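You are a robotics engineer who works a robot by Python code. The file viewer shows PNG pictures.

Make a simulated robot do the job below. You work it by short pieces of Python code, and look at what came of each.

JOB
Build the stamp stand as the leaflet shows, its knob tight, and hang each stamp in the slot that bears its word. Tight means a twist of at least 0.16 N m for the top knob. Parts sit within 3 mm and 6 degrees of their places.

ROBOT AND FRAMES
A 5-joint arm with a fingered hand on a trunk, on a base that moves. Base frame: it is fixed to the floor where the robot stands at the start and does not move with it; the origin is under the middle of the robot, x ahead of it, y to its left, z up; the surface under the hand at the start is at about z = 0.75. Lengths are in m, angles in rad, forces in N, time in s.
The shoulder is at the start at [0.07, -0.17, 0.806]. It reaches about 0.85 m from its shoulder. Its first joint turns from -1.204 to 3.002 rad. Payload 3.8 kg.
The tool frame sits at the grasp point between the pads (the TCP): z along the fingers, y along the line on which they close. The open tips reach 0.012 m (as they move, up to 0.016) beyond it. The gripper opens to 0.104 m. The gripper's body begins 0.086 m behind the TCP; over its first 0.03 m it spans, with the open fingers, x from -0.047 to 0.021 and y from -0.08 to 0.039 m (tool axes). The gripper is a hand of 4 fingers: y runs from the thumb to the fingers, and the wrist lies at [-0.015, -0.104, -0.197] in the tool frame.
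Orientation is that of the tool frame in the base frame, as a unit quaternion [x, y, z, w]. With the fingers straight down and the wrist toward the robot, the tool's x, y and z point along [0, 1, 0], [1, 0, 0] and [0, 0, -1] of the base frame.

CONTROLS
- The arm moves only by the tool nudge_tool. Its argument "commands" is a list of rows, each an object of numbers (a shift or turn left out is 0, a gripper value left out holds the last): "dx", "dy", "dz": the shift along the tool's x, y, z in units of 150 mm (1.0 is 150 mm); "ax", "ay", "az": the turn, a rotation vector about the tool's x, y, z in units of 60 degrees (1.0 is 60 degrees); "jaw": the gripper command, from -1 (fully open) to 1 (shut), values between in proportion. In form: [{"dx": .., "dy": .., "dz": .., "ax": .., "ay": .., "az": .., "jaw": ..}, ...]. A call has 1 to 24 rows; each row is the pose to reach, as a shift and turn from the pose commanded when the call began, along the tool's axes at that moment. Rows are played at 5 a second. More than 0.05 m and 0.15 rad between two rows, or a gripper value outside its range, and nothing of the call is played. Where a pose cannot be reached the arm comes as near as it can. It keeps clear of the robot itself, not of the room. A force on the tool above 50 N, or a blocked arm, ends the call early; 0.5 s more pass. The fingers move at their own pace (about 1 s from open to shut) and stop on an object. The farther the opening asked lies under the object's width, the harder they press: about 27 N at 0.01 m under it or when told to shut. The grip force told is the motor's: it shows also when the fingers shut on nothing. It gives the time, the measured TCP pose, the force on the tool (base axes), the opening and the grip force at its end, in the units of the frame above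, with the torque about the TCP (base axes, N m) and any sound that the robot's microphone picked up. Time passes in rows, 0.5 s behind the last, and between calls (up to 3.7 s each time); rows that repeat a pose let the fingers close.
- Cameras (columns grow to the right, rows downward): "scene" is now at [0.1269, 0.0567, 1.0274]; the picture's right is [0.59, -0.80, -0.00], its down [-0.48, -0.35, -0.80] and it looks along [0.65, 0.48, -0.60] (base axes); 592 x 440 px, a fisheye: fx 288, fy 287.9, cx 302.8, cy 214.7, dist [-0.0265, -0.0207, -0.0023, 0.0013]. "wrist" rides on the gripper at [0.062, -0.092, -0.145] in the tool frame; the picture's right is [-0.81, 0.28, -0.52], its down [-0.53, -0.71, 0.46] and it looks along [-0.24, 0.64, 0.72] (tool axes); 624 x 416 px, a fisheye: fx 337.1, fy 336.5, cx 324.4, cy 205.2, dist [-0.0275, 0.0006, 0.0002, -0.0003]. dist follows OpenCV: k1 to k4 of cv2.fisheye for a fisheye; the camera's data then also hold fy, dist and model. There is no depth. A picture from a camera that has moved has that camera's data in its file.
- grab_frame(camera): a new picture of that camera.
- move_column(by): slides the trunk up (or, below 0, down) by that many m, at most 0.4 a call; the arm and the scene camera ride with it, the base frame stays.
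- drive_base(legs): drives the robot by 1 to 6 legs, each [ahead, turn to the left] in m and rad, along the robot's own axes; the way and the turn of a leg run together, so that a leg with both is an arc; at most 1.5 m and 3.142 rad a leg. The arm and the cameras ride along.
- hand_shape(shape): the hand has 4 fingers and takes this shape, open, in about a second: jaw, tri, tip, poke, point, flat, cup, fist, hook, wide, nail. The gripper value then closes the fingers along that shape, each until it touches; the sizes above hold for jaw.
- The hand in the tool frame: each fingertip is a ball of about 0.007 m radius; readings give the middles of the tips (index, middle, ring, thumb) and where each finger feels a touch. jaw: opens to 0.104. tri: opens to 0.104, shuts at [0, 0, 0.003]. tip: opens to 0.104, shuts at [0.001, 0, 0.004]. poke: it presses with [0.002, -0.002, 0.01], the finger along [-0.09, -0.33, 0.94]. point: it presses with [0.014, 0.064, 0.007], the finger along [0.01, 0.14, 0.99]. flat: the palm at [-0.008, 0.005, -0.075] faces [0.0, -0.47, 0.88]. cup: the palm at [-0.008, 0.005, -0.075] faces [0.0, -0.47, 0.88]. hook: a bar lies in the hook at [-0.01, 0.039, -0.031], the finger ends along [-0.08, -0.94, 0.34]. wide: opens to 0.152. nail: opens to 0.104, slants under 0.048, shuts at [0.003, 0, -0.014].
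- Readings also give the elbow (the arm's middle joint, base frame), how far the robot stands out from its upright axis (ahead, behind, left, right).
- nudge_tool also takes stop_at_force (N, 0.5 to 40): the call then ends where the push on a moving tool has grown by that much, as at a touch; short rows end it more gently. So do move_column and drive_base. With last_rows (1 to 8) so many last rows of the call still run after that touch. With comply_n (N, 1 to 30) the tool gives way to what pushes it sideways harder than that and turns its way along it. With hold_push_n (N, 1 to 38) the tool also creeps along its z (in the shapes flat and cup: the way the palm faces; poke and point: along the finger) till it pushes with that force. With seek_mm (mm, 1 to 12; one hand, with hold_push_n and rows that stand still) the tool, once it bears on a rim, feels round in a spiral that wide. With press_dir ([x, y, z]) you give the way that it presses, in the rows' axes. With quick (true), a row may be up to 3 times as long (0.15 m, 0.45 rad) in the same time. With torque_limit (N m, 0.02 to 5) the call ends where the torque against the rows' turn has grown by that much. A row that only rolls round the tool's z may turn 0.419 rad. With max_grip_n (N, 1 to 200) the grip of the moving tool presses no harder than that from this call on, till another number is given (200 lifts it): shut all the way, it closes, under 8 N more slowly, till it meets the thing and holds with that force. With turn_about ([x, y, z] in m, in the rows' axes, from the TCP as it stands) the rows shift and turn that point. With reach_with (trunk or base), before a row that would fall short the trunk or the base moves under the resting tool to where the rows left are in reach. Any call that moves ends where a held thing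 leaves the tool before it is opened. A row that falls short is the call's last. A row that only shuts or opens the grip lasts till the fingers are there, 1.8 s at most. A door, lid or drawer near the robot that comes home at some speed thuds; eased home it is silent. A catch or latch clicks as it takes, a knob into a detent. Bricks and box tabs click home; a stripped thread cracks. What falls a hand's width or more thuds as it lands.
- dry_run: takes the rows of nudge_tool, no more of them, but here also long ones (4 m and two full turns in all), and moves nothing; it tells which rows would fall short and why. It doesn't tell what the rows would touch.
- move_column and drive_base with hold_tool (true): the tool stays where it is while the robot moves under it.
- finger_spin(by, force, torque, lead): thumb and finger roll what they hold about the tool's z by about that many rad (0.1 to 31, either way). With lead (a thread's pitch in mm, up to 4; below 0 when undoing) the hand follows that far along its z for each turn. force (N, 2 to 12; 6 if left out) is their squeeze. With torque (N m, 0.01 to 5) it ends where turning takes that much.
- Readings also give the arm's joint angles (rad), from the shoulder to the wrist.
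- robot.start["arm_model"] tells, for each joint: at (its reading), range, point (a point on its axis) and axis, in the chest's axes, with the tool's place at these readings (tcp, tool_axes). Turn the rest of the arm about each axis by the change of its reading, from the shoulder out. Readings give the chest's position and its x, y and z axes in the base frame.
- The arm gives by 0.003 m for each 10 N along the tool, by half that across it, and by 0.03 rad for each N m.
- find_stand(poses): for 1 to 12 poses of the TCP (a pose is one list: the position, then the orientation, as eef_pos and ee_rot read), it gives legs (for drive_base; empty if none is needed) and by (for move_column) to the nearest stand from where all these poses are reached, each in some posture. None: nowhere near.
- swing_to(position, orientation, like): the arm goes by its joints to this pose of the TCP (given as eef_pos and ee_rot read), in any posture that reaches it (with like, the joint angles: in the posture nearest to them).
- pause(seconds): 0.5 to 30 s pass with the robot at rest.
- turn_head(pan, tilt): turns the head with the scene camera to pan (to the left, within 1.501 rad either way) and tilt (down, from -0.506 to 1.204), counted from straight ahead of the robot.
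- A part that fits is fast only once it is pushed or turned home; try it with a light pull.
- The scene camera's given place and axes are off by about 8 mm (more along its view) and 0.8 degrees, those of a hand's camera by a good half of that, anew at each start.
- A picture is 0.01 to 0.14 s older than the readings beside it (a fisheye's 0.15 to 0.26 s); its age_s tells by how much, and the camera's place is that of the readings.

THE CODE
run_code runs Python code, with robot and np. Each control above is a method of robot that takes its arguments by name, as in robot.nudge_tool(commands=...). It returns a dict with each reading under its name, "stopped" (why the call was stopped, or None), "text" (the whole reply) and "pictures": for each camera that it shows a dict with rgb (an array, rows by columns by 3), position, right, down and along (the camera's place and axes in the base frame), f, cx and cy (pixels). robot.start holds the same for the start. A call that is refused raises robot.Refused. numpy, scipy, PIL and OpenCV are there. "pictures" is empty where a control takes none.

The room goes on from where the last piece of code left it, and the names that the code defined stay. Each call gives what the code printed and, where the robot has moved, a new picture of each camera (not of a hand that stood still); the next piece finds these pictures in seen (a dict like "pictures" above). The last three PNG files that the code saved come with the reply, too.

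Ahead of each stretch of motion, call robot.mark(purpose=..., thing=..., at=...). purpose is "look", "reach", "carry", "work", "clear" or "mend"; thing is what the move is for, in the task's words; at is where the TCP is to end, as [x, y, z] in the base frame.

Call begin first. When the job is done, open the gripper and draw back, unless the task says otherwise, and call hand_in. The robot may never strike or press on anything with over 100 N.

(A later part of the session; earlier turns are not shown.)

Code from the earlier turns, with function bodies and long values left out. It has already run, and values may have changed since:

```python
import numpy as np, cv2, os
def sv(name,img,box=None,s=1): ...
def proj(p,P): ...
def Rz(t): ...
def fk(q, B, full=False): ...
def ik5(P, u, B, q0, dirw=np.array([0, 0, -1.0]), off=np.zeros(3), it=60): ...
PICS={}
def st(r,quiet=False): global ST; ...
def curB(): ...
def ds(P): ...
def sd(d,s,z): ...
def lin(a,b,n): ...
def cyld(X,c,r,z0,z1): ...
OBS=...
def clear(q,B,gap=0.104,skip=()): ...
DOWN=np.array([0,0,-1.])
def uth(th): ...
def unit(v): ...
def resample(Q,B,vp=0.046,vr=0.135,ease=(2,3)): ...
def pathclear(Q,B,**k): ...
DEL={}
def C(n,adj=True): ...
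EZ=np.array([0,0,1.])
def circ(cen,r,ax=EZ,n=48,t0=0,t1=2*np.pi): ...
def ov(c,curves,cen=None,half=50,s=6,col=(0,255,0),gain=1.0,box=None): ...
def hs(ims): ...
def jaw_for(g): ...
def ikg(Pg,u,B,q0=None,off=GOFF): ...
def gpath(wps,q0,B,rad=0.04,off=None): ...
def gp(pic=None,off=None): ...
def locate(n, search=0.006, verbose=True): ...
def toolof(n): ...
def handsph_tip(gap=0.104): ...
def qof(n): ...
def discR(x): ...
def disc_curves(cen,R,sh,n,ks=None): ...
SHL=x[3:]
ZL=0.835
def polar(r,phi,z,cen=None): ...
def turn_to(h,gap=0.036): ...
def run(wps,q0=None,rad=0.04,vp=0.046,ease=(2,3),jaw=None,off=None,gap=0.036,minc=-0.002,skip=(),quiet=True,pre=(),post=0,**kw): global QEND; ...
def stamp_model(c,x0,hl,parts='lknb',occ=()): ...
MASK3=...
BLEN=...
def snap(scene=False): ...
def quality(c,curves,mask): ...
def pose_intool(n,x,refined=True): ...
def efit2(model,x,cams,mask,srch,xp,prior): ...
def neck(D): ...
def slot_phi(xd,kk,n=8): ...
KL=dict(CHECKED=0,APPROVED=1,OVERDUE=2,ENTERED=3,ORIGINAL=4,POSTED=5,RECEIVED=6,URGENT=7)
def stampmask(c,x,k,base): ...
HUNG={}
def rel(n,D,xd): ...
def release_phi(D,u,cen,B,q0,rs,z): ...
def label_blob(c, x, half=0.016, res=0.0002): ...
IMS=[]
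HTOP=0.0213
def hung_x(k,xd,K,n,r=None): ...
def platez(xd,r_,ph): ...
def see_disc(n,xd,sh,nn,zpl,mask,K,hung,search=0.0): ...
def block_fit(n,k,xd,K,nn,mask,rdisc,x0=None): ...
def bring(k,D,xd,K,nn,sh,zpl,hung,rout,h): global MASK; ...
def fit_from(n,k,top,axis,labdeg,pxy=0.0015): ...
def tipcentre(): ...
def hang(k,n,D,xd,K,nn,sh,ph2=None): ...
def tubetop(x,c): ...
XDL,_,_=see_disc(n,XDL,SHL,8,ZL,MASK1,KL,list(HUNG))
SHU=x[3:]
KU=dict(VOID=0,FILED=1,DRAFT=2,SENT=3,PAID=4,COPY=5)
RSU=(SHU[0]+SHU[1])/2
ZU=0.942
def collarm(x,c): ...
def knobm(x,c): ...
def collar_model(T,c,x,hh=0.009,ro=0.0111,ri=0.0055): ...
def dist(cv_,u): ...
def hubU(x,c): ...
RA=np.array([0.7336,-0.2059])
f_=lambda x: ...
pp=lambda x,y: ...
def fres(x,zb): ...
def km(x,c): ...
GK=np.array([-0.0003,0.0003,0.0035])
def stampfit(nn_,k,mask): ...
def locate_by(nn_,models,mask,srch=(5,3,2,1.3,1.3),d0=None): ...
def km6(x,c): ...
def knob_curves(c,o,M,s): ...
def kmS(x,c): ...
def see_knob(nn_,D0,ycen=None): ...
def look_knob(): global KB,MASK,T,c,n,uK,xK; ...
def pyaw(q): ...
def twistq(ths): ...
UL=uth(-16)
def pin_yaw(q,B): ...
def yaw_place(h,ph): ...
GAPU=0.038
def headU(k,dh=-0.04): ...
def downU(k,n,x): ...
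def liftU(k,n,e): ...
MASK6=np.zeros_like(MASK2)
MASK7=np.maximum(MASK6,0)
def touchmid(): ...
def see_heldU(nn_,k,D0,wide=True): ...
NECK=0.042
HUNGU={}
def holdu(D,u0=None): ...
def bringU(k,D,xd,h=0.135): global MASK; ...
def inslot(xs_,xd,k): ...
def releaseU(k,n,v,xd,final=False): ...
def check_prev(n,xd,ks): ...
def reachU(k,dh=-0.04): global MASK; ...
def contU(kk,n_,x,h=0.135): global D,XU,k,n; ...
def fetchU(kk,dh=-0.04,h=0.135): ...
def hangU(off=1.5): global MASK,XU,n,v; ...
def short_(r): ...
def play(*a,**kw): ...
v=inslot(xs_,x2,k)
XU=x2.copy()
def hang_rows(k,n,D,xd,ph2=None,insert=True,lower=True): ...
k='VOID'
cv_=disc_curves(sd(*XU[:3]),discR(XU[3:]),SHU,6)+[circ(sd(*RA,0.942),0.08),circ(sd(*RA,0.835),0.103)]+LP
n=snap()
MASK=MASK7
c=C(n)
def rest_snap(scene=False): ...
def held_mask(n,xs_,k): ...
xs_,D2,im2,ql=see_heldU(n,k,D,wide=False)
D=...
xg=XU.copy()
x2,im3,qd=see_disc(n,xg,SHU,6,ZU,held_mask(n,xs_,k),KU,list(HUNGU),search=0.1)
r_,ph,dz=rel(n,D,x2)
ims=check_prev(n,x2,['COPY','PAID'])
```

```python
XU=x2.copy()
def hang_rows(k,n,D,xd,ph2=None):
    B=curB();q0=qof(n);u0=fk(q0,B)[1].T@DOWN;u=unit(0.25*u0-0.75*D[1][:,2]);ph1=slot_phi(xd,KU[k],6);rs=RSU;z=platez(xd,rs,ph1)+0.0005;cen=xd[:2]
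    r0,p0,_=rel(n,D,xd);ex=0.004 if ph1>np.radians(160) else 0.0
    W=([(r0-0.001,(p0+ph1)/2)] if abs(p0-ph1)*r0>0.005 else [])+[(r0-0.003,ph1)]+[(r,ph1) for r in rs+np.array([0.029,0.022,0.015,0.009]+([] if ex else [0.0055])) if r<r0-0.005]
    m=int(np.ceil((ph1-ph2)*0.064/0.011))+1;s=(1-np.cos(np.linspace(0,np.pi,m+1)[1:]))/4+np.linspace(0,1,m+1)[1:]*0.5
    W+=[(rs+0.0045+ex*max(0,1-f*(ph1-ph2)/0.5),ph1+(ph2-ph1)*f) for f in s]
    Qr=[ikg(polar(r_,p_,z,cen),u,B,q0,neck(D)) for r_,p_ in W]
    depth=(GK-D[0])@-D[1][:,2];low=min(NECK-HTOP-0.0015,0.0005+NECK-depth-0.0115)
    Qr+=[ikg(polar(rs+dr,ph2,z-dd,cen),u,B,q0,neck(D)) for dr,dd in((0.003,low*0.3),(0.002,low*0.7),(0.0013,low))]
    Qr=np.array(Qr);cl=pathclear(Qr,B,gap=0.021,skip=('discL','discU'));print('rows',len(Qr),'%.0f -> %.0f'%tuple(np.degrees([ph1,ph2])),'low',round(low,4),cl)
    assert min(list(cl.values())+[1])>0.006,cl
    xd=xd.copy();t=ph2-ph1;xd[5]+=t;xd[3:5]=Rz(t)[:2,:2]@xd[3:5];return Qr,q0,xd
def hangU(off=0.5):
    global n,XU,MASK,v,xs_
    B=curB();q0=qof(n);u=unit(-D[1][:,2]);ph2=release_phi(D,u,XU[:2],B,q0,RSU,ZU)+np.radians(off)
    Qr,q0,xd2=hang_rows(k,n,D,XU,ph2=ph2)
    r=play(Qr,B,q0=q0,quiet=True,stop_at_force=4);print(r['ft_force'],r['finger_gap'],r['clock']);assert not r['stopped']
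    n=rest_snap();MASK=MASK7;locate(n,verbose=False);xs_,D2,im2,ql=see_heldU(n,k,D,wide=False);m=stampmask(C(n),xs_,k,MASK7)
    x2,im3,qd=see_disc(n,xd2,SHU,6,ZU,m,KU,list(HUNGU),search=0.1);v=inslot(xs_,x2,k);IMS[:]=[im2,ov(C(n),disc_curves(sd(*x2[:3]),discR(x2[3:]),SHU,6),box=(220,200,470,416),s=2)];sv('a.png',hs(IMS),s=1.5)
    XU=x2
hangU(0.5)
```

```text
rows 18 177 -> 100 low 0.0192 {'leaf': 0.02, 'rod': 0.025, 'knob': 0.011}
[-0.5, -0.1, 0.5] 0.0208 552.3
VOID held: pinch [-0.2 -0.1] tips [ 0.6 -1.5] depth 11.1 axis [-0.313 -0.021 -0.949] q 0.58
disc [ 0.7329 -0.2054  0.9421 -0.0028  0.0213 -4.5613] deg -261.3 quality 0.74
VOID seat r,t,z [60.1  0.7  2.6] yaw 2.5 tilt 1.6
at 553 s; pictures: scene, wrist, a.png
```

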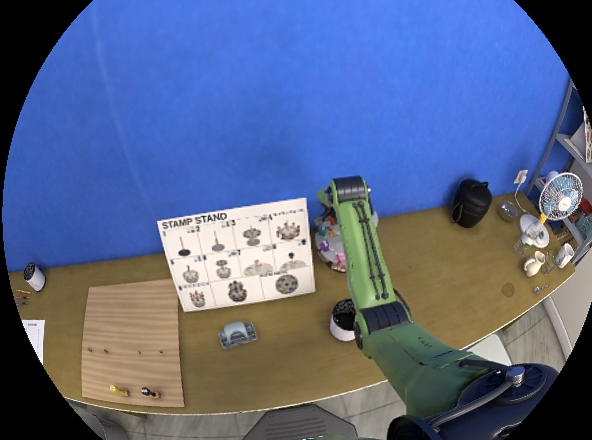

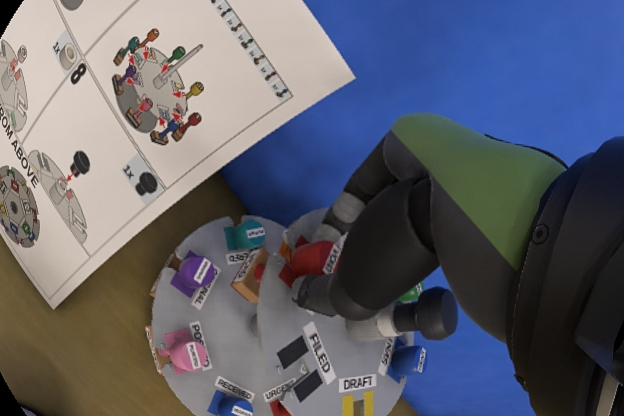

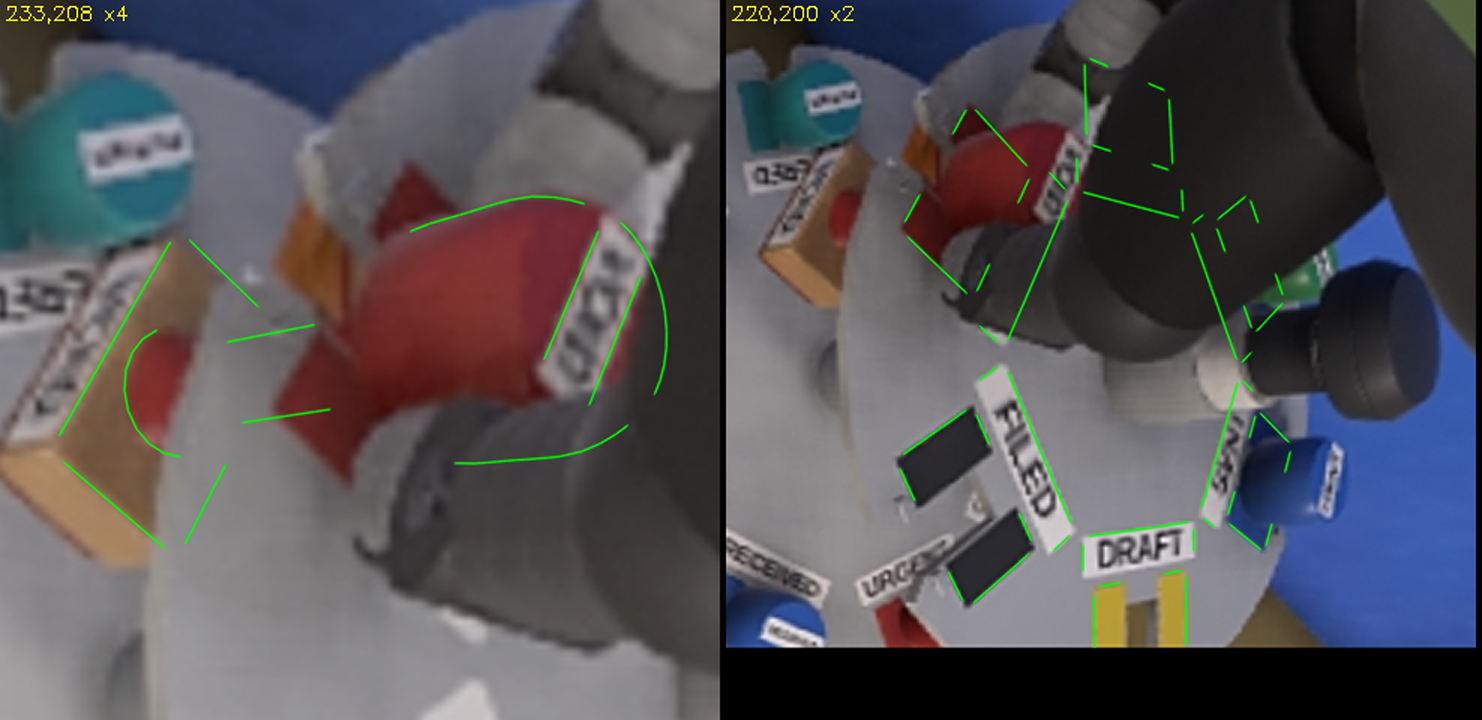

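```python
def bringU(k,D,xd,h=0.135):
    global MASK
    turn_to(h,0.022);B=curB();ph=slot_phi(xd,KU[k],6);u=holdu(D);P=polar(0.099,ph,platez(xd,0.07,ph));g=gp(off=neck(D))
    mid=polar(0.125,ph,P[2]+0.004);mid[:2]=0.75*mid[:2]+0.25*g[:2]
    r=run([(mid,u),(P,u)],off=neck(D),rad=0.03,gap=0.022,ease=(2,4));assert not r['stopped']
    n=rest_snap();MASK=MASK7;locate(n,verbose=False);xs_,D2,im2,ql=see_heldU(n,k,D,wide=False);IMS.append(im2)
    if ql>0.6 and np.linalg.norm(neck(D2)-neck(D))<0.003:D=D2
    else:print('kept earlier hold')
    x2,im3,qd=see_disc(n,xd,SHU,6,ZU,held_mask(n,xs_,k),KU,list(HUNGU),search=0.12);IMS.append(im3)
    r_,ph,dz=rel(n,D,x2);print('neck r %.4f phi %.1f dz %.4f slot %.1f'%(r_,np.degrees(ph),dz,np.degrees(slot_phi(x2,KU[k],6))),DEL.get(n))
    return n,D,x2
releaseU(k,n,v,XU);print('next slot',np.degrees(slot_phi(XU,(KU[k]+1)%6,6)).round(1))
fetchU('FILED',-0.12,0.27)
```

```text
set in -0.4 -1.4
released 0.0382 None 556.0
next slot 158.7
FILED on tray [0.321  0.4447 3.1885] moved [0.2 0.6] quality 0.87
FILED on tray [0.3184 0.4435 3.1767] moved [-2.3 -0.5] quality 0.54
pinch point off [ 2.  -3.6 -0.6] -> [ 2.  -3.6 -0.6] axis [-0.278  0.    -0.961]
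corrected 2.1
grip 0.02 6.7 [[0.0002, 0.0096, 0.0036], None, None, [0.0008, -0.0127, 0.0034]] 564.7
lift 0.0199 6.9 None [[-0.0007, 0.0109, 0.0037], None, None, [0.0013, -0.0129, 0.0034]]
FILED held: pinch [-0.3 -0.4] tips [ 0.  -1.5] depth 10.4 axis [-0.278 -0.036 -0.96 ] q 0.82
FILED held: pinch [-1.3  1.2] tips [ 0.2 -0.1] depth 9.5 axis [-0.276  0.001 -0.961] q 0.7
disc [ 0.7335 -0.2054  0.9419 -0.0079  0.0226 -4.5485] deg -260.6 quality 0.95
neck r 0.0967 phi 159.5 dz 0.0007 slot 159.4 [-0.0012  0.0001  0.0004 -0.0002 -0.0001 -0.0001]
VOID hung: r,t,z [59.4  0.2 21.3] yaw -8.0 ncc 0.9
at 573 s; pictures: scene, wrist, b.png, a.png
```

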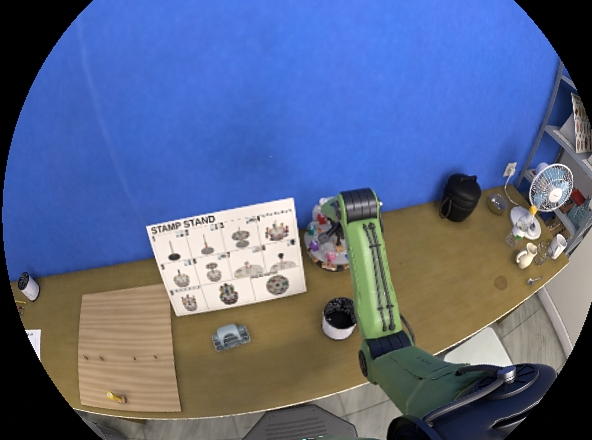

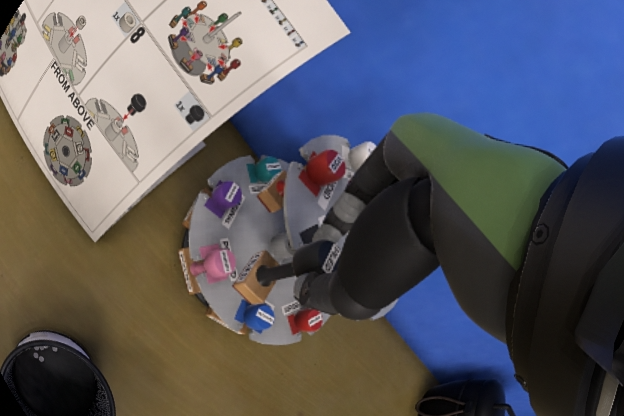

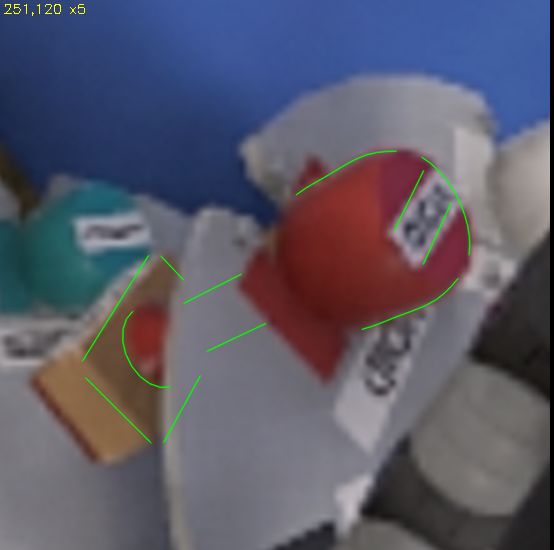

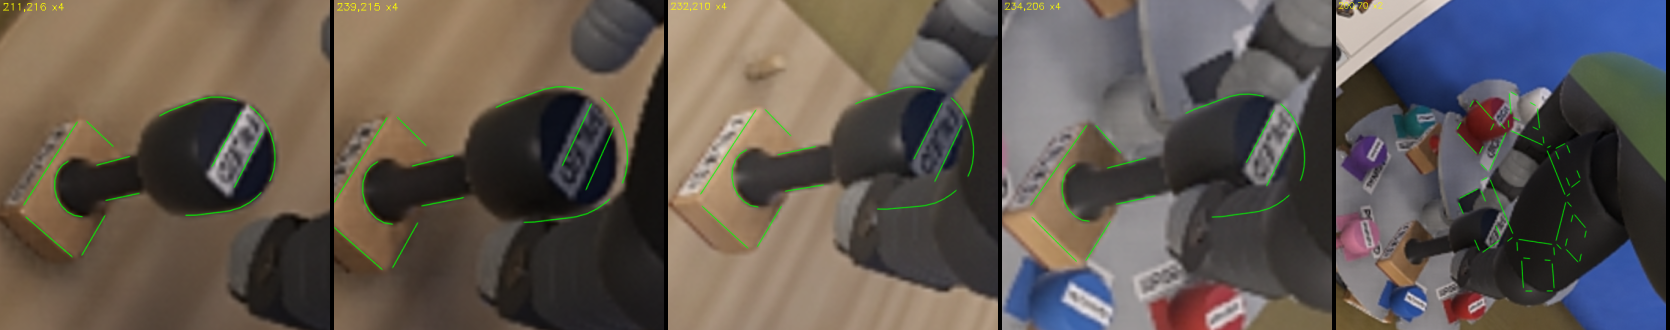

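```python
sv('c.png',block_fit(n,'VOID',XU,KU,6,MASK7,0.08))
c=C(n);m=MASK7.copy();cv2.fillPoly(m,[proj(c,circ(sd(*RA,0.942),0.083)).astype(np.int32)],1);m[245:310,230:335]=1
print('lower before',np.degrees(XDL[5]));xl,im,ql=see_disc(n,XDL,SHL,8,ZL,m,KL,list(HUNG),search=0.36);sv('b.png',ov(c,disc_curves(sd(*xl[:3]),discR(xl[3:]),SHL,8),box=(170,140,370,350),s=4))
hangU(-2.0)
```

```text
VOID block yaw -7.3 shift [ 1.2 -0.1] q 0.83
lower before -420.86041665495793
disc [ 0.7338 -0.2055  0.8351  0.0025 -0.0014 -7.5987] deg -435.4 quality 0.77
rows 17 159 -> 94 low 0.0192 {'leaf': 0.019, 'rod': 0.036, 'knob': 0.015}
[-1.1, 0.2, 0.2] 0.0199 578.9
FILED held: pinch [-0.6  0.5] tips [ 0.5 -0.7] depth 10.5 axis [-0.267 -0.017 -0.964] q 0.52
disc [ 0.7329 -0.2055  0.9419  0.0013  0.0079 -5.6959] deg -326.4 quality 0.69
FILED seat r,t,z [60.8  0.7  3.2] yaw 3.5 tilt 0.6
at 579 s; pictures: scene, wrist, c.png, b.png, a.png
```

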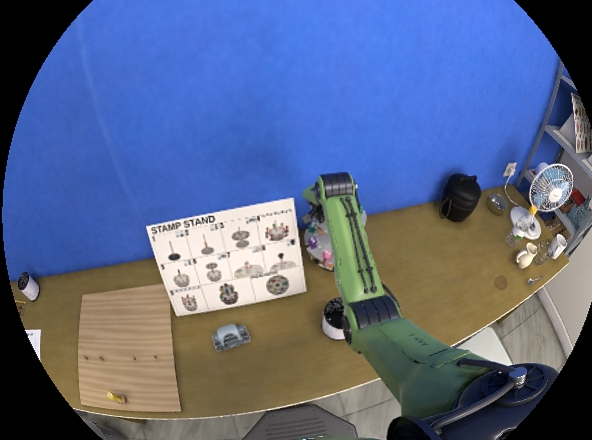

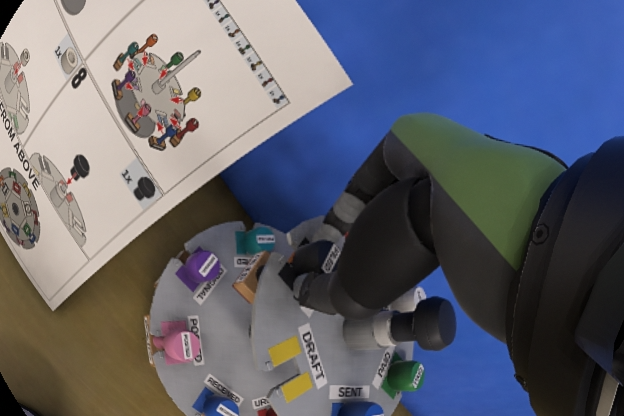

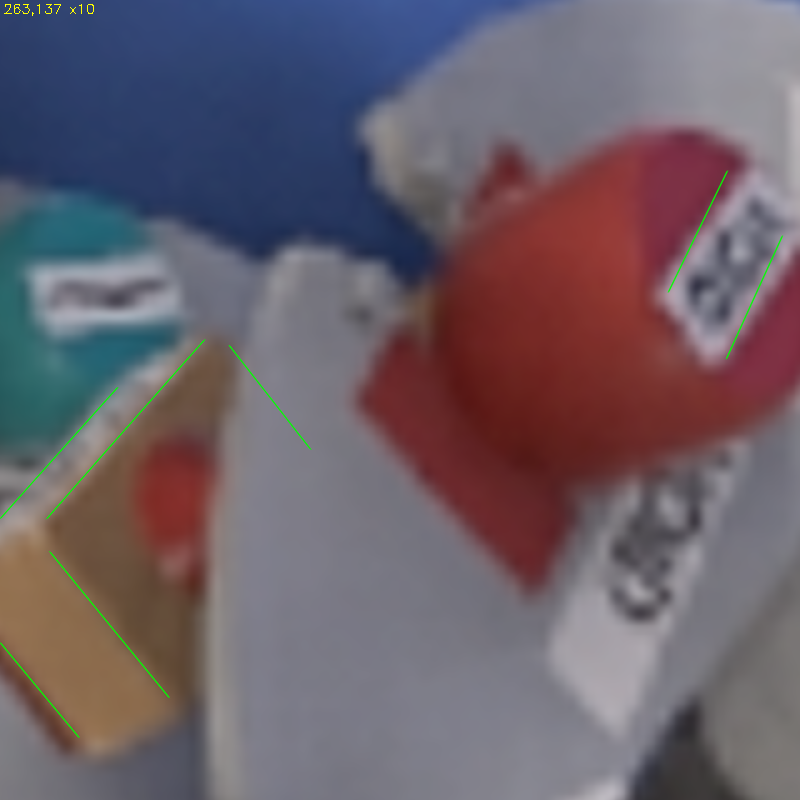

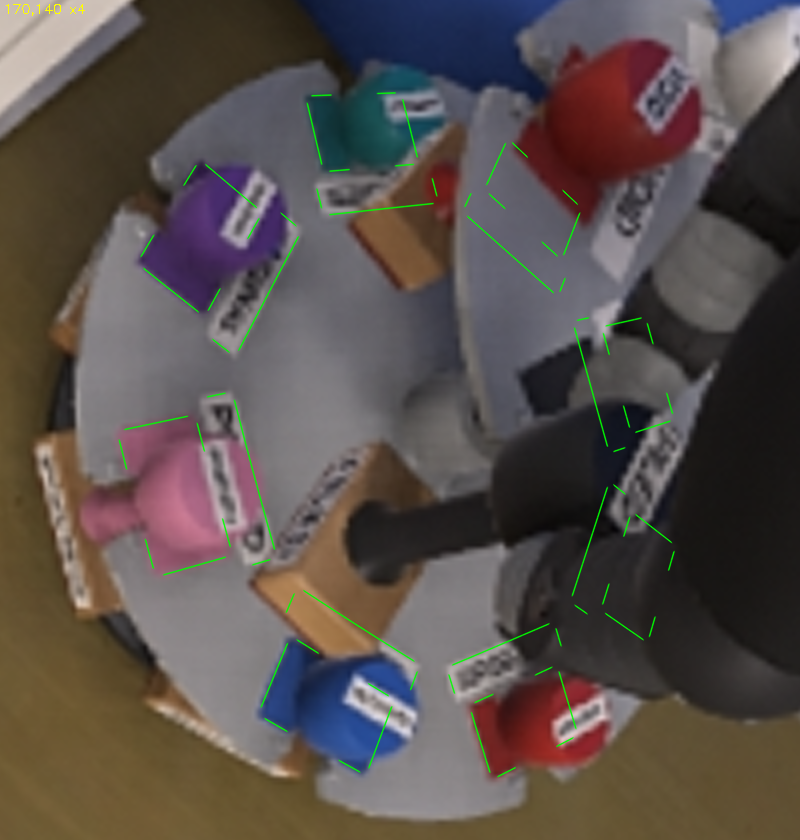

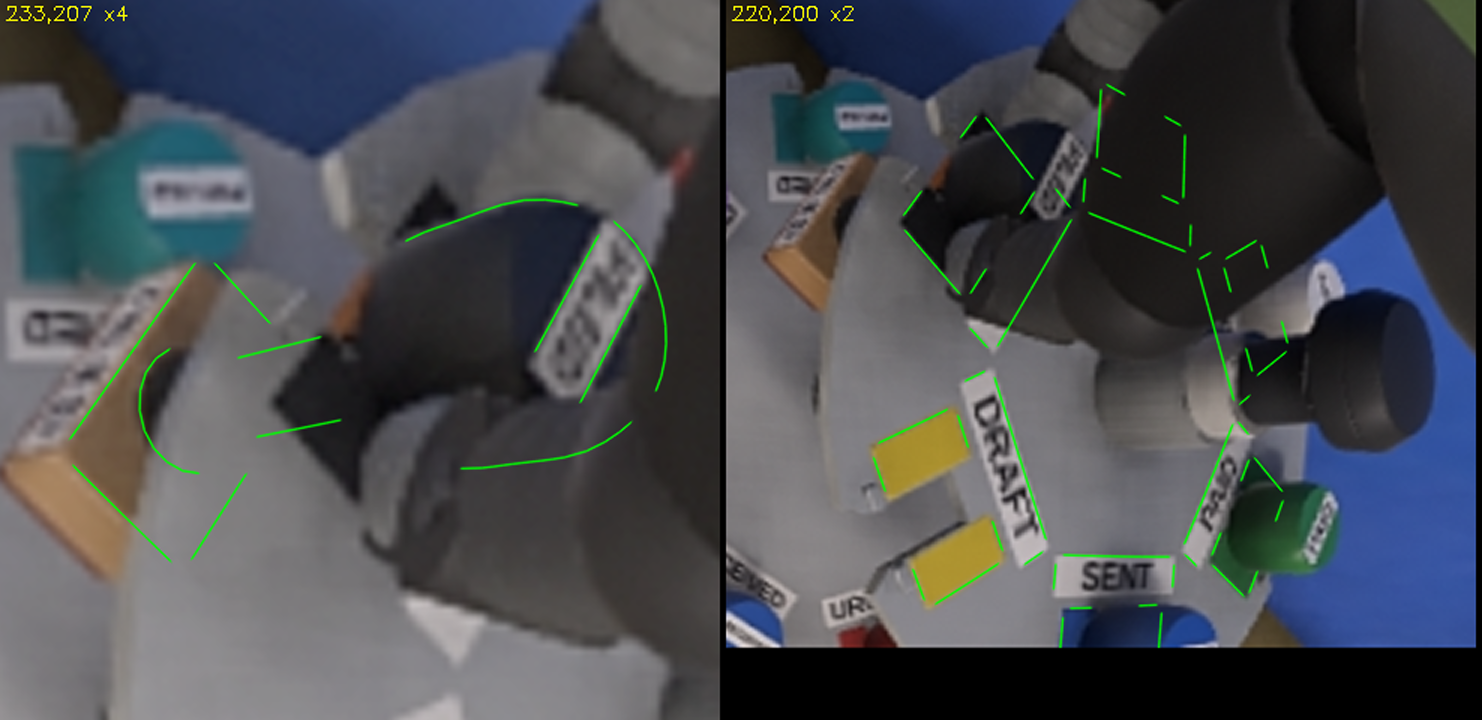

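```python
def openU(k,n,v,xd):
    B=curB();q0=qof(n);P,R=fk(q0,B);g=P+R@GK;u=R.T@DOWN;ph=slot_phi(xd,KU[k],6)
    dr=float(np.clip(RSU-v[0],-0.003,0.002));dz=float(np.clip(0.0008-v[2],-0.003,0));rows=[]
    g=g+0.85*dr*sd(np.cos(ph),np.sin(ph),0)+dz*EZ;qg=ikg(g,u,B,q0,GK);print('set in',round(dr*1e3,1),round(dz*1e3,1))
    r=play(np.array([qg,qg,qg,qg]),B,[None,None,jaw_for(GAPU),jaw_for(GAPU)],q0=q0,quiet=True);assert not r['stopped'];print(r['finger_gap'],r['ft_force'])
    HUNGU[k]=1
def hungfit(n,k,xd,mask):
    c=C(n);x0=hung_x(k,xd,KU,6);plate=proj(c,circ(sd(*xd[:3]),0.081,discR(xd[3:])[:,2],60)).astype(np.float32);best=None
    for dy in np.radians([-10,-5,0,5,10]):
        x=x0.copy();x[5]+=dy;xp=x.copy()
        for s in((2.5,2),(1.5,1.3)):
            m1=stamp_model(c,x,BLEN[k],'lk');m2=stamp_model(c,x,BLEN[k],'nb',occ=[plate]);md=lambda x,c:m1(x,c)+m2(x,c)
            x=efit2(md,x,[c],mask,s,xp,[0.002,0.002,0.0005,0.04,0.04,0.5])
        ql=quality(c,md(x,c),mask)
        if best is None or ql>best[0]:best=(ql,x,md)
    ql,x,md=best;print('q',ql,end=' ');inslot(x,xd,k);return x,ov(c,md(x,c),sd(x[0],x[1],x[2]-0.03),half=55,s=6,gain=1.3)
openU(k,n,v,XU)
n=rest_snap();MASK=MASK3;locate(n,verbose=False);XU,im3,qd=see_disc(n,XU,SHU,6,ZU,MASK3,KU,list(HUNGU),search=0.06)
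x,im=hungfit(n,k,XU,cv2.erode(MASK3,np.ones((7,7),np.uint8)));sv('a.png',hs([im]+check_prev(n,XU,[k,'PAID'])))
```

```text
set in -1.1 -2.4
0.0388 [0.3, -0.7, 0.8]
disc [ 0.7327 -0.2055  0.9419 -0.0044  0.0095 -5.6939] deg -326.2 quality 0.72
q 0.78 FILED seat r,t,z [59.1 -1.4  0.1] yaw 1.6 tilt 0.5
FILED hung: r,t,z [58.9 -0.8 21.3] yaw 2.0 ncc 0.95
PAID hung: r,t,z [59.1 -0.9 21.3] yaw -6.0 ncc 0.93
at 582 s; pictures: scene, wrist, a.png
```

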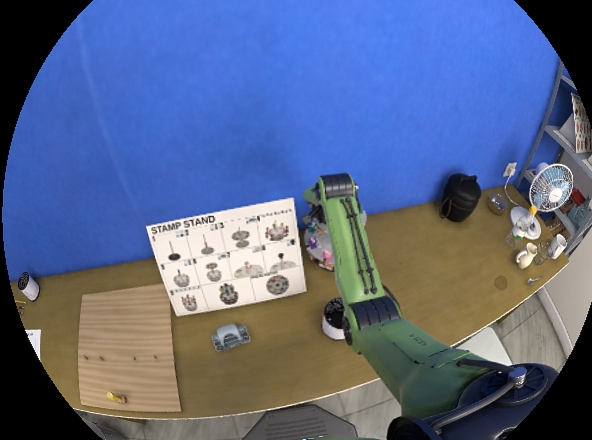

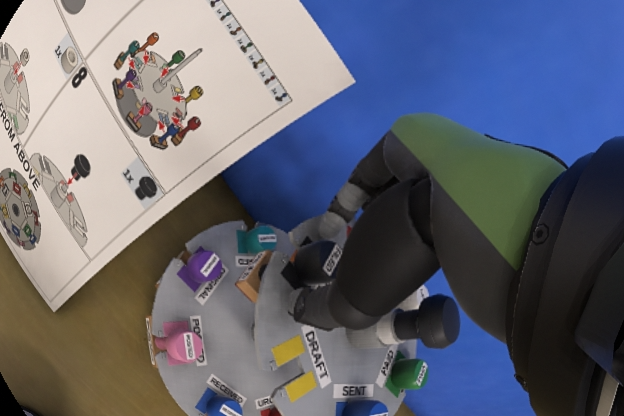

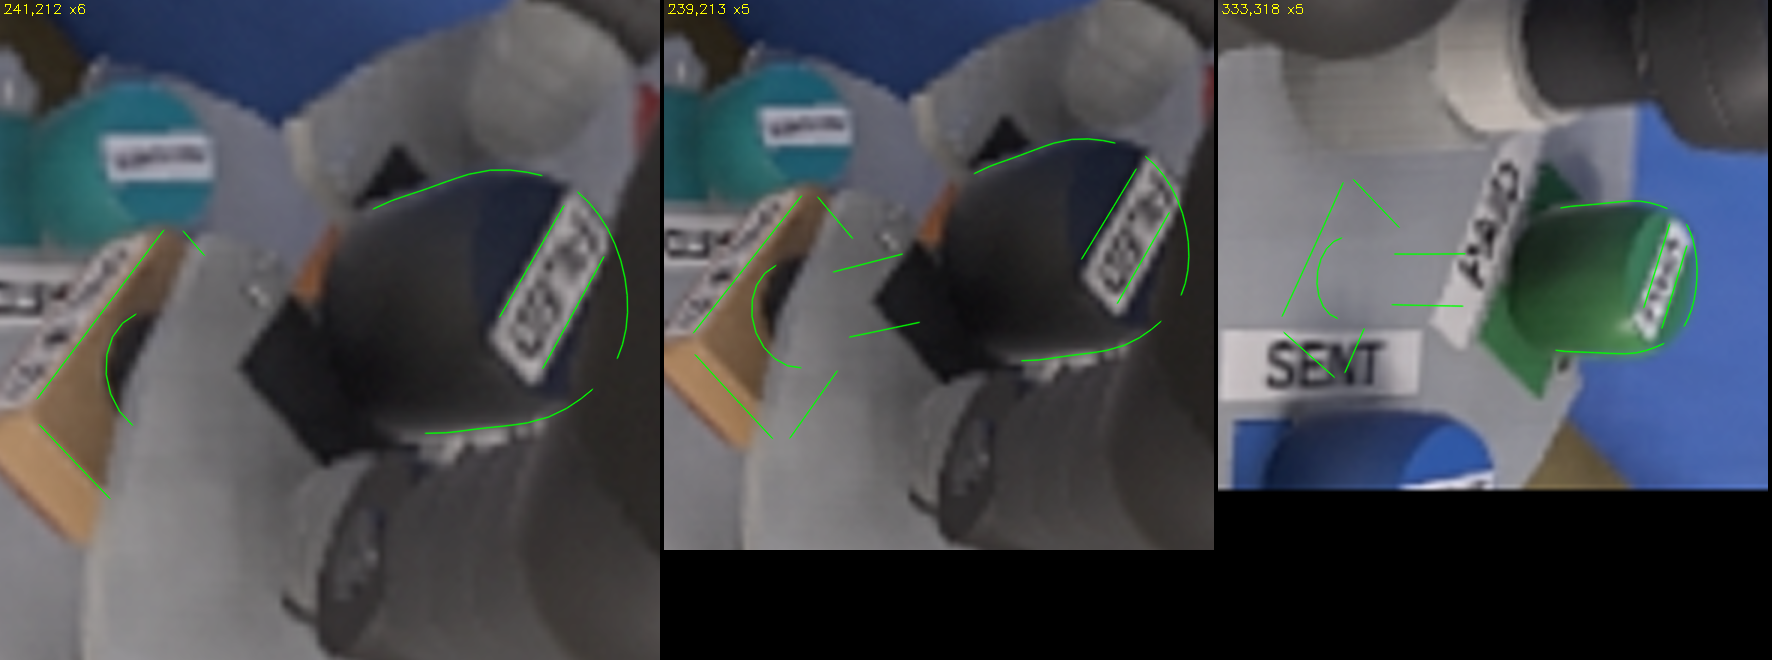

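```python
B=curB();print(B,[ (kk,np.degrees(slot_phi(XU,KU[kk],6)).round(1)) for kk in KU])
def upstamps(xd,skip=()):
    cs=[hung_x(kk,xd,KU,6)[:2] for kk in HUNGU if kk not in skip]
    return lambda X:np.min([cyld(X,cc,0.012,0.94,0.9645) for cc in cs],0)
def clr_at(ph,th,be=0,gap=0.034,z=0.956,h=None):
    b=B.copy()
    if h is not None:b[2]=h
    u=unit(uth(th)+np.array([0,np.tan(np.radians(be)),0]))
    q,e=ik5(polar(RSU,np.radians(ph),z),u,b,np.array([0.7,0,1.2,-1.2,np.radians(th)*1.4]),off=GK)
    if e>1e-4:return 'x'
    P,R=fk(q,b);H=handsph_tip(gap);X=ds(H[:,:3]@R.T+P);o={k_:(OBS[k_](X)-H[:,3]).min() for k_ in('knob','leaf','wall')}
    o['nb']=min((cyld(X,ds(polar(RSU,np.radians(ph+a),0))[:2],0.012,0.94,0.9645)-H[:,3]).min() for a in(60,-60,120,-120,180))
    m=min(o,key=o.get);return '%3d%s'%(o[m]*1e3,m[:2])
for ph in(34,27,332,274,267,212):
    for be in(0,-10,10):print(ph,'be',be,[(th,clr_at(ph,th,be)) for th in(-28,-22,-16,-8,0,8,16,24)])
```

```text
[0.0323 0.0832 0.2445 1.3462] [('VOID', np.float64(33.8)), ('FILED', np.float64(93.8)), ('DRAFT', np.float64(153.8)), ('SENT', np.float64(213.8)), ('PAID', np.float64(273.8)), ('COPY', np.float64(333.8))]
34 be 0 [(-28, '  7kn'), (-22, '  8kn'), (-16, '  9kn'), (-8, '  9kn'), (0, '  9kn'), (8, '  5kn'), (16, '  0kn'), (24, ' -7kn')]
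34 be -10 [(-28, '  7kn'), (-22, '  6kn'), (-16, '  6kn'), (-8, '  4kn'), (0, '  2kn'), (8, '  0kn'), (16, ' -4kn'), (24, ' -9kn')]
34 be 10 [(-28, '  8kn'), (-22, '  9kn'), (-16, ' 11kn'), (-8, ' 12kn'), (0, ' 13kn'), (8, ' 11kn'), (16, '  2kn'), (24, ' -7kn')]
27 be 0 [(-28, '  2kn'), (-22, '  3kn'), (-16, '  4kn'), (-8, '  5kn'), (0, '  6kn'), (8, '  5kn'), (16, '  0kn'), (24, ' -5kn')]
27 be -10 [(-28, '  2kn'), (-22, '  2kn'), (-16, '  2kn'), (-8, '  2kn'), (0, '  0kn'), (8, ' -2kn'), (16, ' -7kn'), (24, '-11kn')]
27 be 10 [(-28, '  4kn'), (-22, '  6kn'), (-16, '  7kn'), (-8, 'x'), (0, 'x'), (8, ' 10kn'), (16, '  5kn'), (24, ' -3kn')]
332 be 0 [(-28, '-13kn'), (-22, '-11kn'), (-16, '-10kn'), (-8, ' -8kn'), (0, ' -8kn'), (8, ' -9kn'), (16, '-10kn'), (24, '-13kn')]
332 be -10 [(-28, '-15kn'), (-22, '-15kn'), (-16, '-15kn'), (-8, '-14kn'), (0, '-14kn'), (8, '-15kn'), (16, '-15kn'), (24, '-16kn')]
332 be 10 [(-28, ' -8kn'), (-22, ' -5kn'), (-16, 'x'), (-8, 'x'), (0, 'x'), (8, 'x'), (16, ' -2kn'), (24, ' -6kn')]
274 be 0 [(-28, '  0kn'), (-22, '  7nb'), (-16, ' 11nb'), (-8, ' 11nb'), (0, ' 10nb'), (8, ' 11nb'), (16, ' 11nb'), (24, ' 10nb')]
274 be -10 [(-28, '  1kn'), (-22, '  5nb'), (-16, '  6nb'), (-8, '  6nb'), (0, '  6nb'), (8, '  5nb'), (16, '  4nb'), (24, '  3nb')]
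274 be 10 [(-28, ' -2kn'), (-22, '  0nb'), (-16, '  5nb'), (-8, ' 15nb'), (0, ' 15nb'), (8, ' 16nb'), (16, ' 17nb'), (24, ' 15kn')]
267 be 0 [(-28, '  0kn'), (-22, '  6kn'), (-16, '  9nb'), (-8, ' 12nb'), (0, ' 11nb'), (8, ' 10nb'), (16, ' 10nb'), (24, ' 10nb')]
267 be -10 [(-28, ' -1kn'), (-22, '  8kn'), (-16, '  8nb'), (-8, '  7nb'), (0, '  7nb'), (8, '  6nb'), (16, '  5nb'), (24, '  3nb')]
267 be 10 [(-28, ' -4kn'), (-22, '  0nb'), (-16, '  2nb'), (-8, ' 12nb'), (0, ' 15nb'), (8, ' 15nb'), (16, ' 15nb'), (24, ' 15nb')]
212 be 0 [(-28, ' -8kn'), (-22, '-10kn'), (-16, ' -6kn'), (-8, '  0kn'), (0, ' 10nb'), (8, ' 10nb'), (16, ' 13nb'), (24, ' 16nb')]
212 be -10 [(-28, ' -4kn'), (-22, ' -4kn'), (-16, ' -2kn'), (-8, '  5kn'), (0, ' 14nb'), (8, ' 13nb'), (16, ' 14nb'), (24, ' 16nb')]
212 be 10 [(-28, '-12kn'), (-22, '-14kn'), (-16, '-14kn'), (-8, ' -2kn'), (0, '  3nb'), (8, '  6nb'), (16, ' 14nb'), (24, ' 19nb')]
at 582 s; pictures: none, as the robot has not moved
```

```python
k='VOID';xv=hung_x(k,XU,KU,6,0.0593);G=sd(xv[0],xv[1],xv[2]-0.0075);uV=unit(uth(-13)+np.array([0,0.09,0]))
robot.mark(purpose='mend',thing='stamp VOID',at=[float(v) for v in G])
OBS['upper']=upstamps(XU,('VOID','FILED'))
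B=curB();q0=qof(n);P,R=fk(q0,B);g=P+R@GK
Q=gpath([(g+0.036*EZ,UL),(G+0.036*EZ,uV),(G+0.022*EZ,uV)],q0,B,rad=0.014,off=GK);print(pathclear(Q,B,gap=0.036,skip=('discU',)),Q[-1])
OBS['upper']=upstamps(XU);print([round(clear(q,B,0.038)['upper'],3) for q in Q[::max(1,len(Q)//20)]])
qg=ikg(G,uV,B,Q[-1],GK);print(pathclear([qg],B,gap=0.036,skip=('discU',)))
Qr=resample(Q,B,vp=0.03,ease=(2,3));r=play(Qr,B,[None]*(len(Qr)-2)+[jaw_for(0.035)]*2,q0=q0,stop_at_force=None) if False else play(Qr,B,[None]*(len(Qr)-2)+[jaw_for(0.034)]*2,q0=q0)
n=rest_snap();MASK=MASK3;locate(n);XU2,im3,qd=see_disc(n,XU,SHU,6,ZU,MASK3,KU,list(HUNGU),search=0.04)
MO=cv2.erode(MASK3,np.ones((7,7),np.uint8));x,im=hungfit(n,k,XU2,MO);sv('a.png',hs([im]+check_prev(n,XU2,[k,'FILED'])))
```

```text
{'wall': 0.024, 'leaf': 0.02, 'rod': 0.023, 'knob': 0.011, 'upper': 0.045} [ 0.9445  0.0527  0.7752 -1.1276 -0.3564]
[np.float64(0.004), np.float64(0.004), np.float64(0.004), np.float64(0.004), np.float64(0.006), np.float64(0.008), np.float64(0.012), np.float64(0.017), np.float64(0.02), np.float64(0.021), np.float64(0.02), np.float64(0.021), np.float64(0.019), np.float64(0.018), np.float64(0.018), np.float64(0.018), np.float64(0.017), np.float64(0.016), np.float64(0.014), np.float64(0.01), np.float64(0.01), np.float64(0.01), np.float64(0.01), np.float64(0.009), np.float64(0.009), np.float64(0.009), np.float64(0.009)]
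{'wall': 0.024, 'leaf': 0.057, 'rod': 0.022, 'knob': 0.01, 'upper': 0.004}
t 583.5 stop None p [0.7992, 0.0597, 0.982] F [0.4, -0.3, -0.3] T [0.02, 0.03, -0.02] gap 0.0344 gf 0.1 q [ 0.944  0.054  0.782 -1.133 -0.36 ] B [0.0323 0.0832 0.2444 1.3463]
W142 9 marks [-0.2 -0.5  0.7  0.4  0.1  0.1]
disc [ 0.733  -0.2056  0.9422  0.0002 -0.0018 -5.6927] deg -326.2 quality 0.38
q 0.78 VOID seat r,t,z [60.  -0.7 -0.3] yaw -7.8 tilt 2.2
VOID hung: r,t,z [59.1 -0.3 21.3] yaw -8.0 ncc 0.91
FILED hung: r,t,z [59.1 -0.9 21.3] yaw 2.0 ncc 0.97
at 584 s; pictures: scene, wrist, a.png
```

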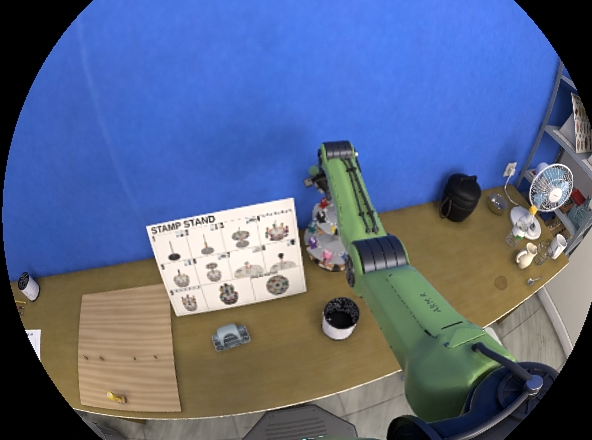

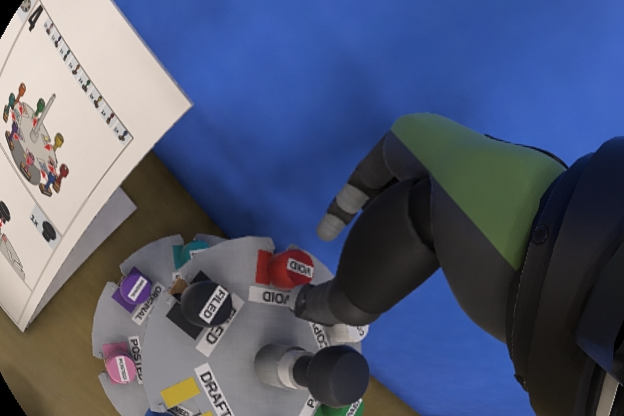

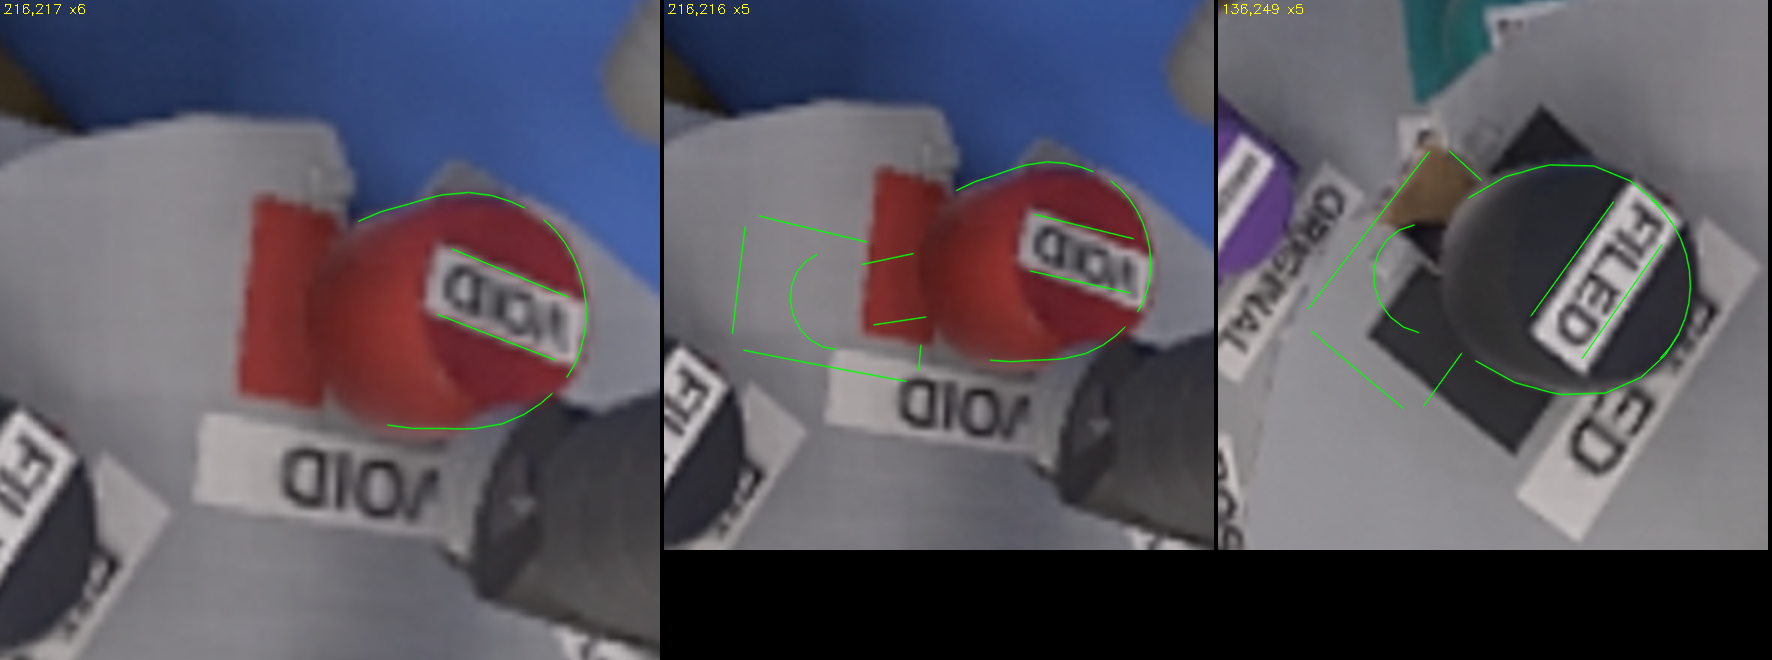

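```python
xb,_=label_blob(C(n),hung_x(k,XU2,KU,6));G=sd((xb[0]+x[0])/2,(xb[1]+x[1])/2,xb[2]-0.008);B=curB();q0=qof(n);XU=XU2
Qr=np.array([ikg(G+z*EZ,uV,B,q0,GK) for z in(0.017,0.010,0.004,0.0)])
r=play(Qr,B,q0=q0,stop_at_force=2.5);assert not r['stopped']
n=rest_snap();locate(n);XU2,im3,qd=see_disc(n,XU,SHU,6,ZU,MASK3,KU,list(HUNGU),search=0.0)
x,im=hungfit(n,k,XU2,MO);Dv=pose_intool(n,x);pc=Dv[0]-0.008*Dv[1][:,2];print('pinch point',(pc*1e3).round(1),ST['fingertips'],ST.get('touch'))
c=C(n);T=toolof(n);ft=np.array(ST['fingertips'])[[0,3]]
cv_=[circ(T[0]+T[1]@p_,0.007,T[0]+T[1]@p_-c['position']) for p_ in ft]+[(T[0]+T[1]@pc)[None],lin(T[0]+T[1]@ft[0],T[0]+T[1]@ft[1],10)]
sv('a.png',hs([im,ov(c,cv_,box=(255,205,365,325),s=6,gain=1.3)]))
```

```text
t 585.3 stop None p [0.7979, 0.0598, 0.9577] F [-0.2, 0.1, -0.3] T [0.0, 0.02, 0.02] gap 0.0344 gf 0.1 q [ 0.935  0.052  0.717 -1.058 -0.358] B [0.0324 0.0833 0.2444 1.3462]
W143 7 marks [ 0.1 -0.8  0.4  0.5 -0.5  1.6]
disc [ 0.733  -0.2056  0.9419  0.0067 -0.0041 -5.6914] deg -326.1 quality 0.39
q 0.81 VOID seat r,t,z [59.1 -0.5 -0.2] yaw -7.9 tilt 0.1
pinch point [-1.6  0.4  2.8] [[0.0004, 0.0245, 0.0035], [-0.0088, -0.0027, -0.0483], [-0.0246, -0.0074, -0.055], [0.0002, -0.0244, 0.003]] None
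at 586 s; pictures: scene, wrist, a.png
```

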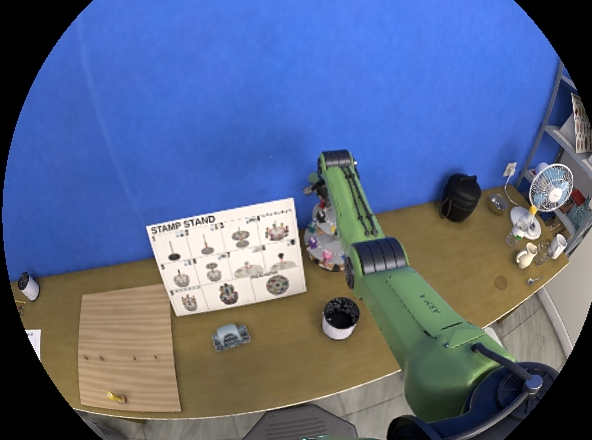

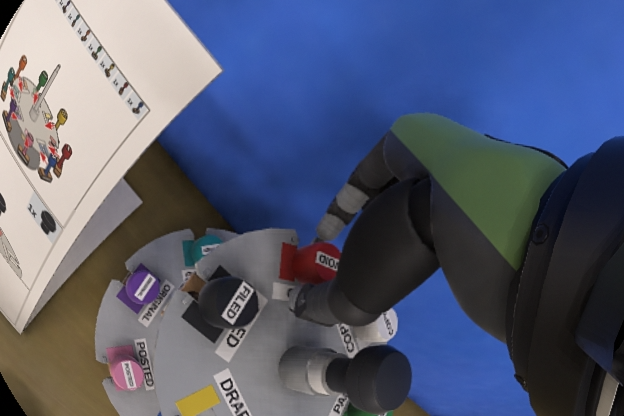

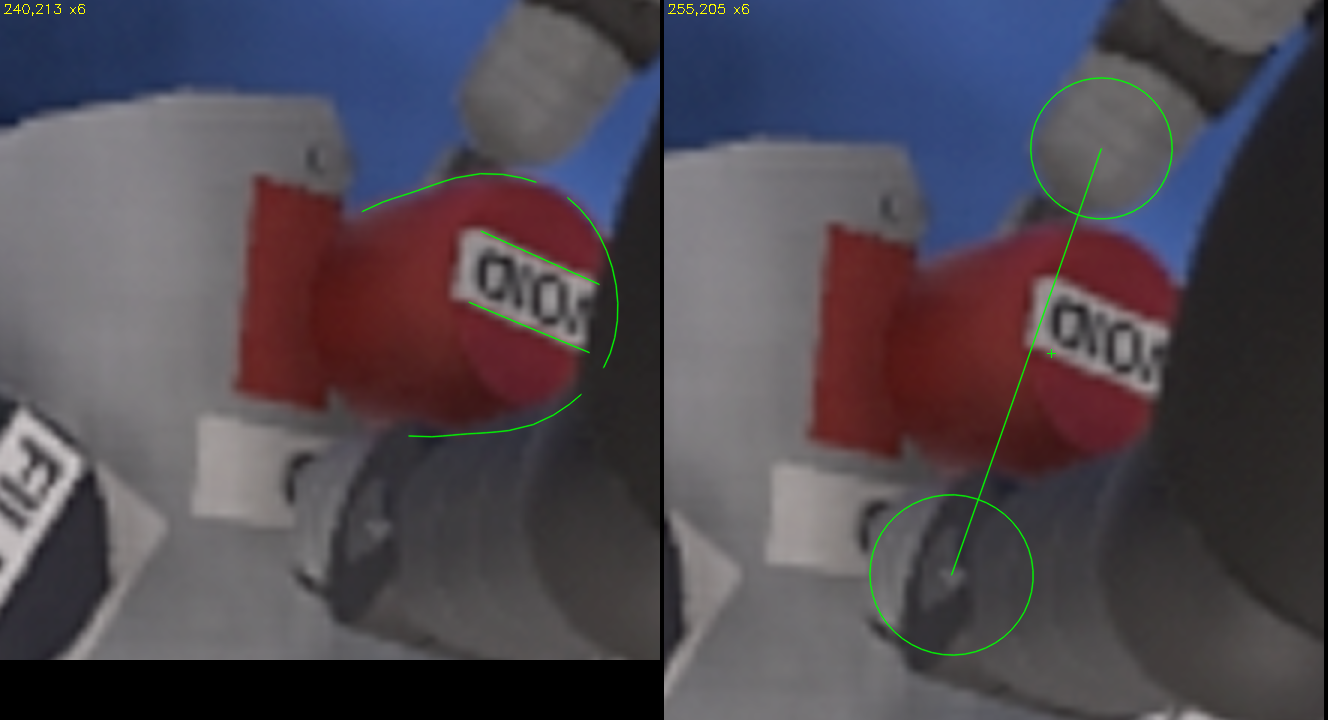

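```python
r=st(robot.finger_spin(by=-0.14,force=3));print(r['text'].split('\n')[-3:],r['fingertips'])
n=rest_snap();locate(n);XU2,im3,qd=see_disc(n,XU,SHU,6,ZU,MASK3,KU,list(HUNGU),search=0.06)
x,im=hungfit(n,k,XU2,np.maximum(MO,MASK6));sv('a.png',hs([im]+check_prev(n,XU2,[k,'FILED'])))
```

```text
t 591.1 stop None p [0.7976, 0.0597, 0.9575] F [0.3, 0.1, 0.6] T [0.0, 0.0, 0.0] gap 0.0321 gf 0.0 q [ 0.934  0.052  0.717 -1.058 -0.358] B [0.0324 0.0832 0.2444 1.3462]
['head pan, tilt: [-0.199, 0.799]', 'fingers rolled: -0.14', 'strokes: 1'] [[0.0013, 0.0217, 0.0038], [-0.0083, -0.0042, -0.0454], [-0.0251, -0.0062, -0.0535], [-0.0007, -0.0239, 0.0028]]
W144 7 marks [ 0.  -0.8  0.4  0.4 -0.5  1.5]
disc [ 0.7326 -0.2057  0.9418  0.003  -0.0001 -5.7153] deg -327.5 quality 0.36
q 0.95 VOID seat r,t,z [59.3 -0.6  0. ] yaw 2.8 tilt 0.3
VOID hung: r,t,z [59.4  1.6 21.3] yaw 3.0 ncc 0.88
FILED hung: r,t,z [59.2 -0.8 21.3] yaw 2.0 ncc 0.97
at 592 s; pictures: scene, wrist, a.png
```

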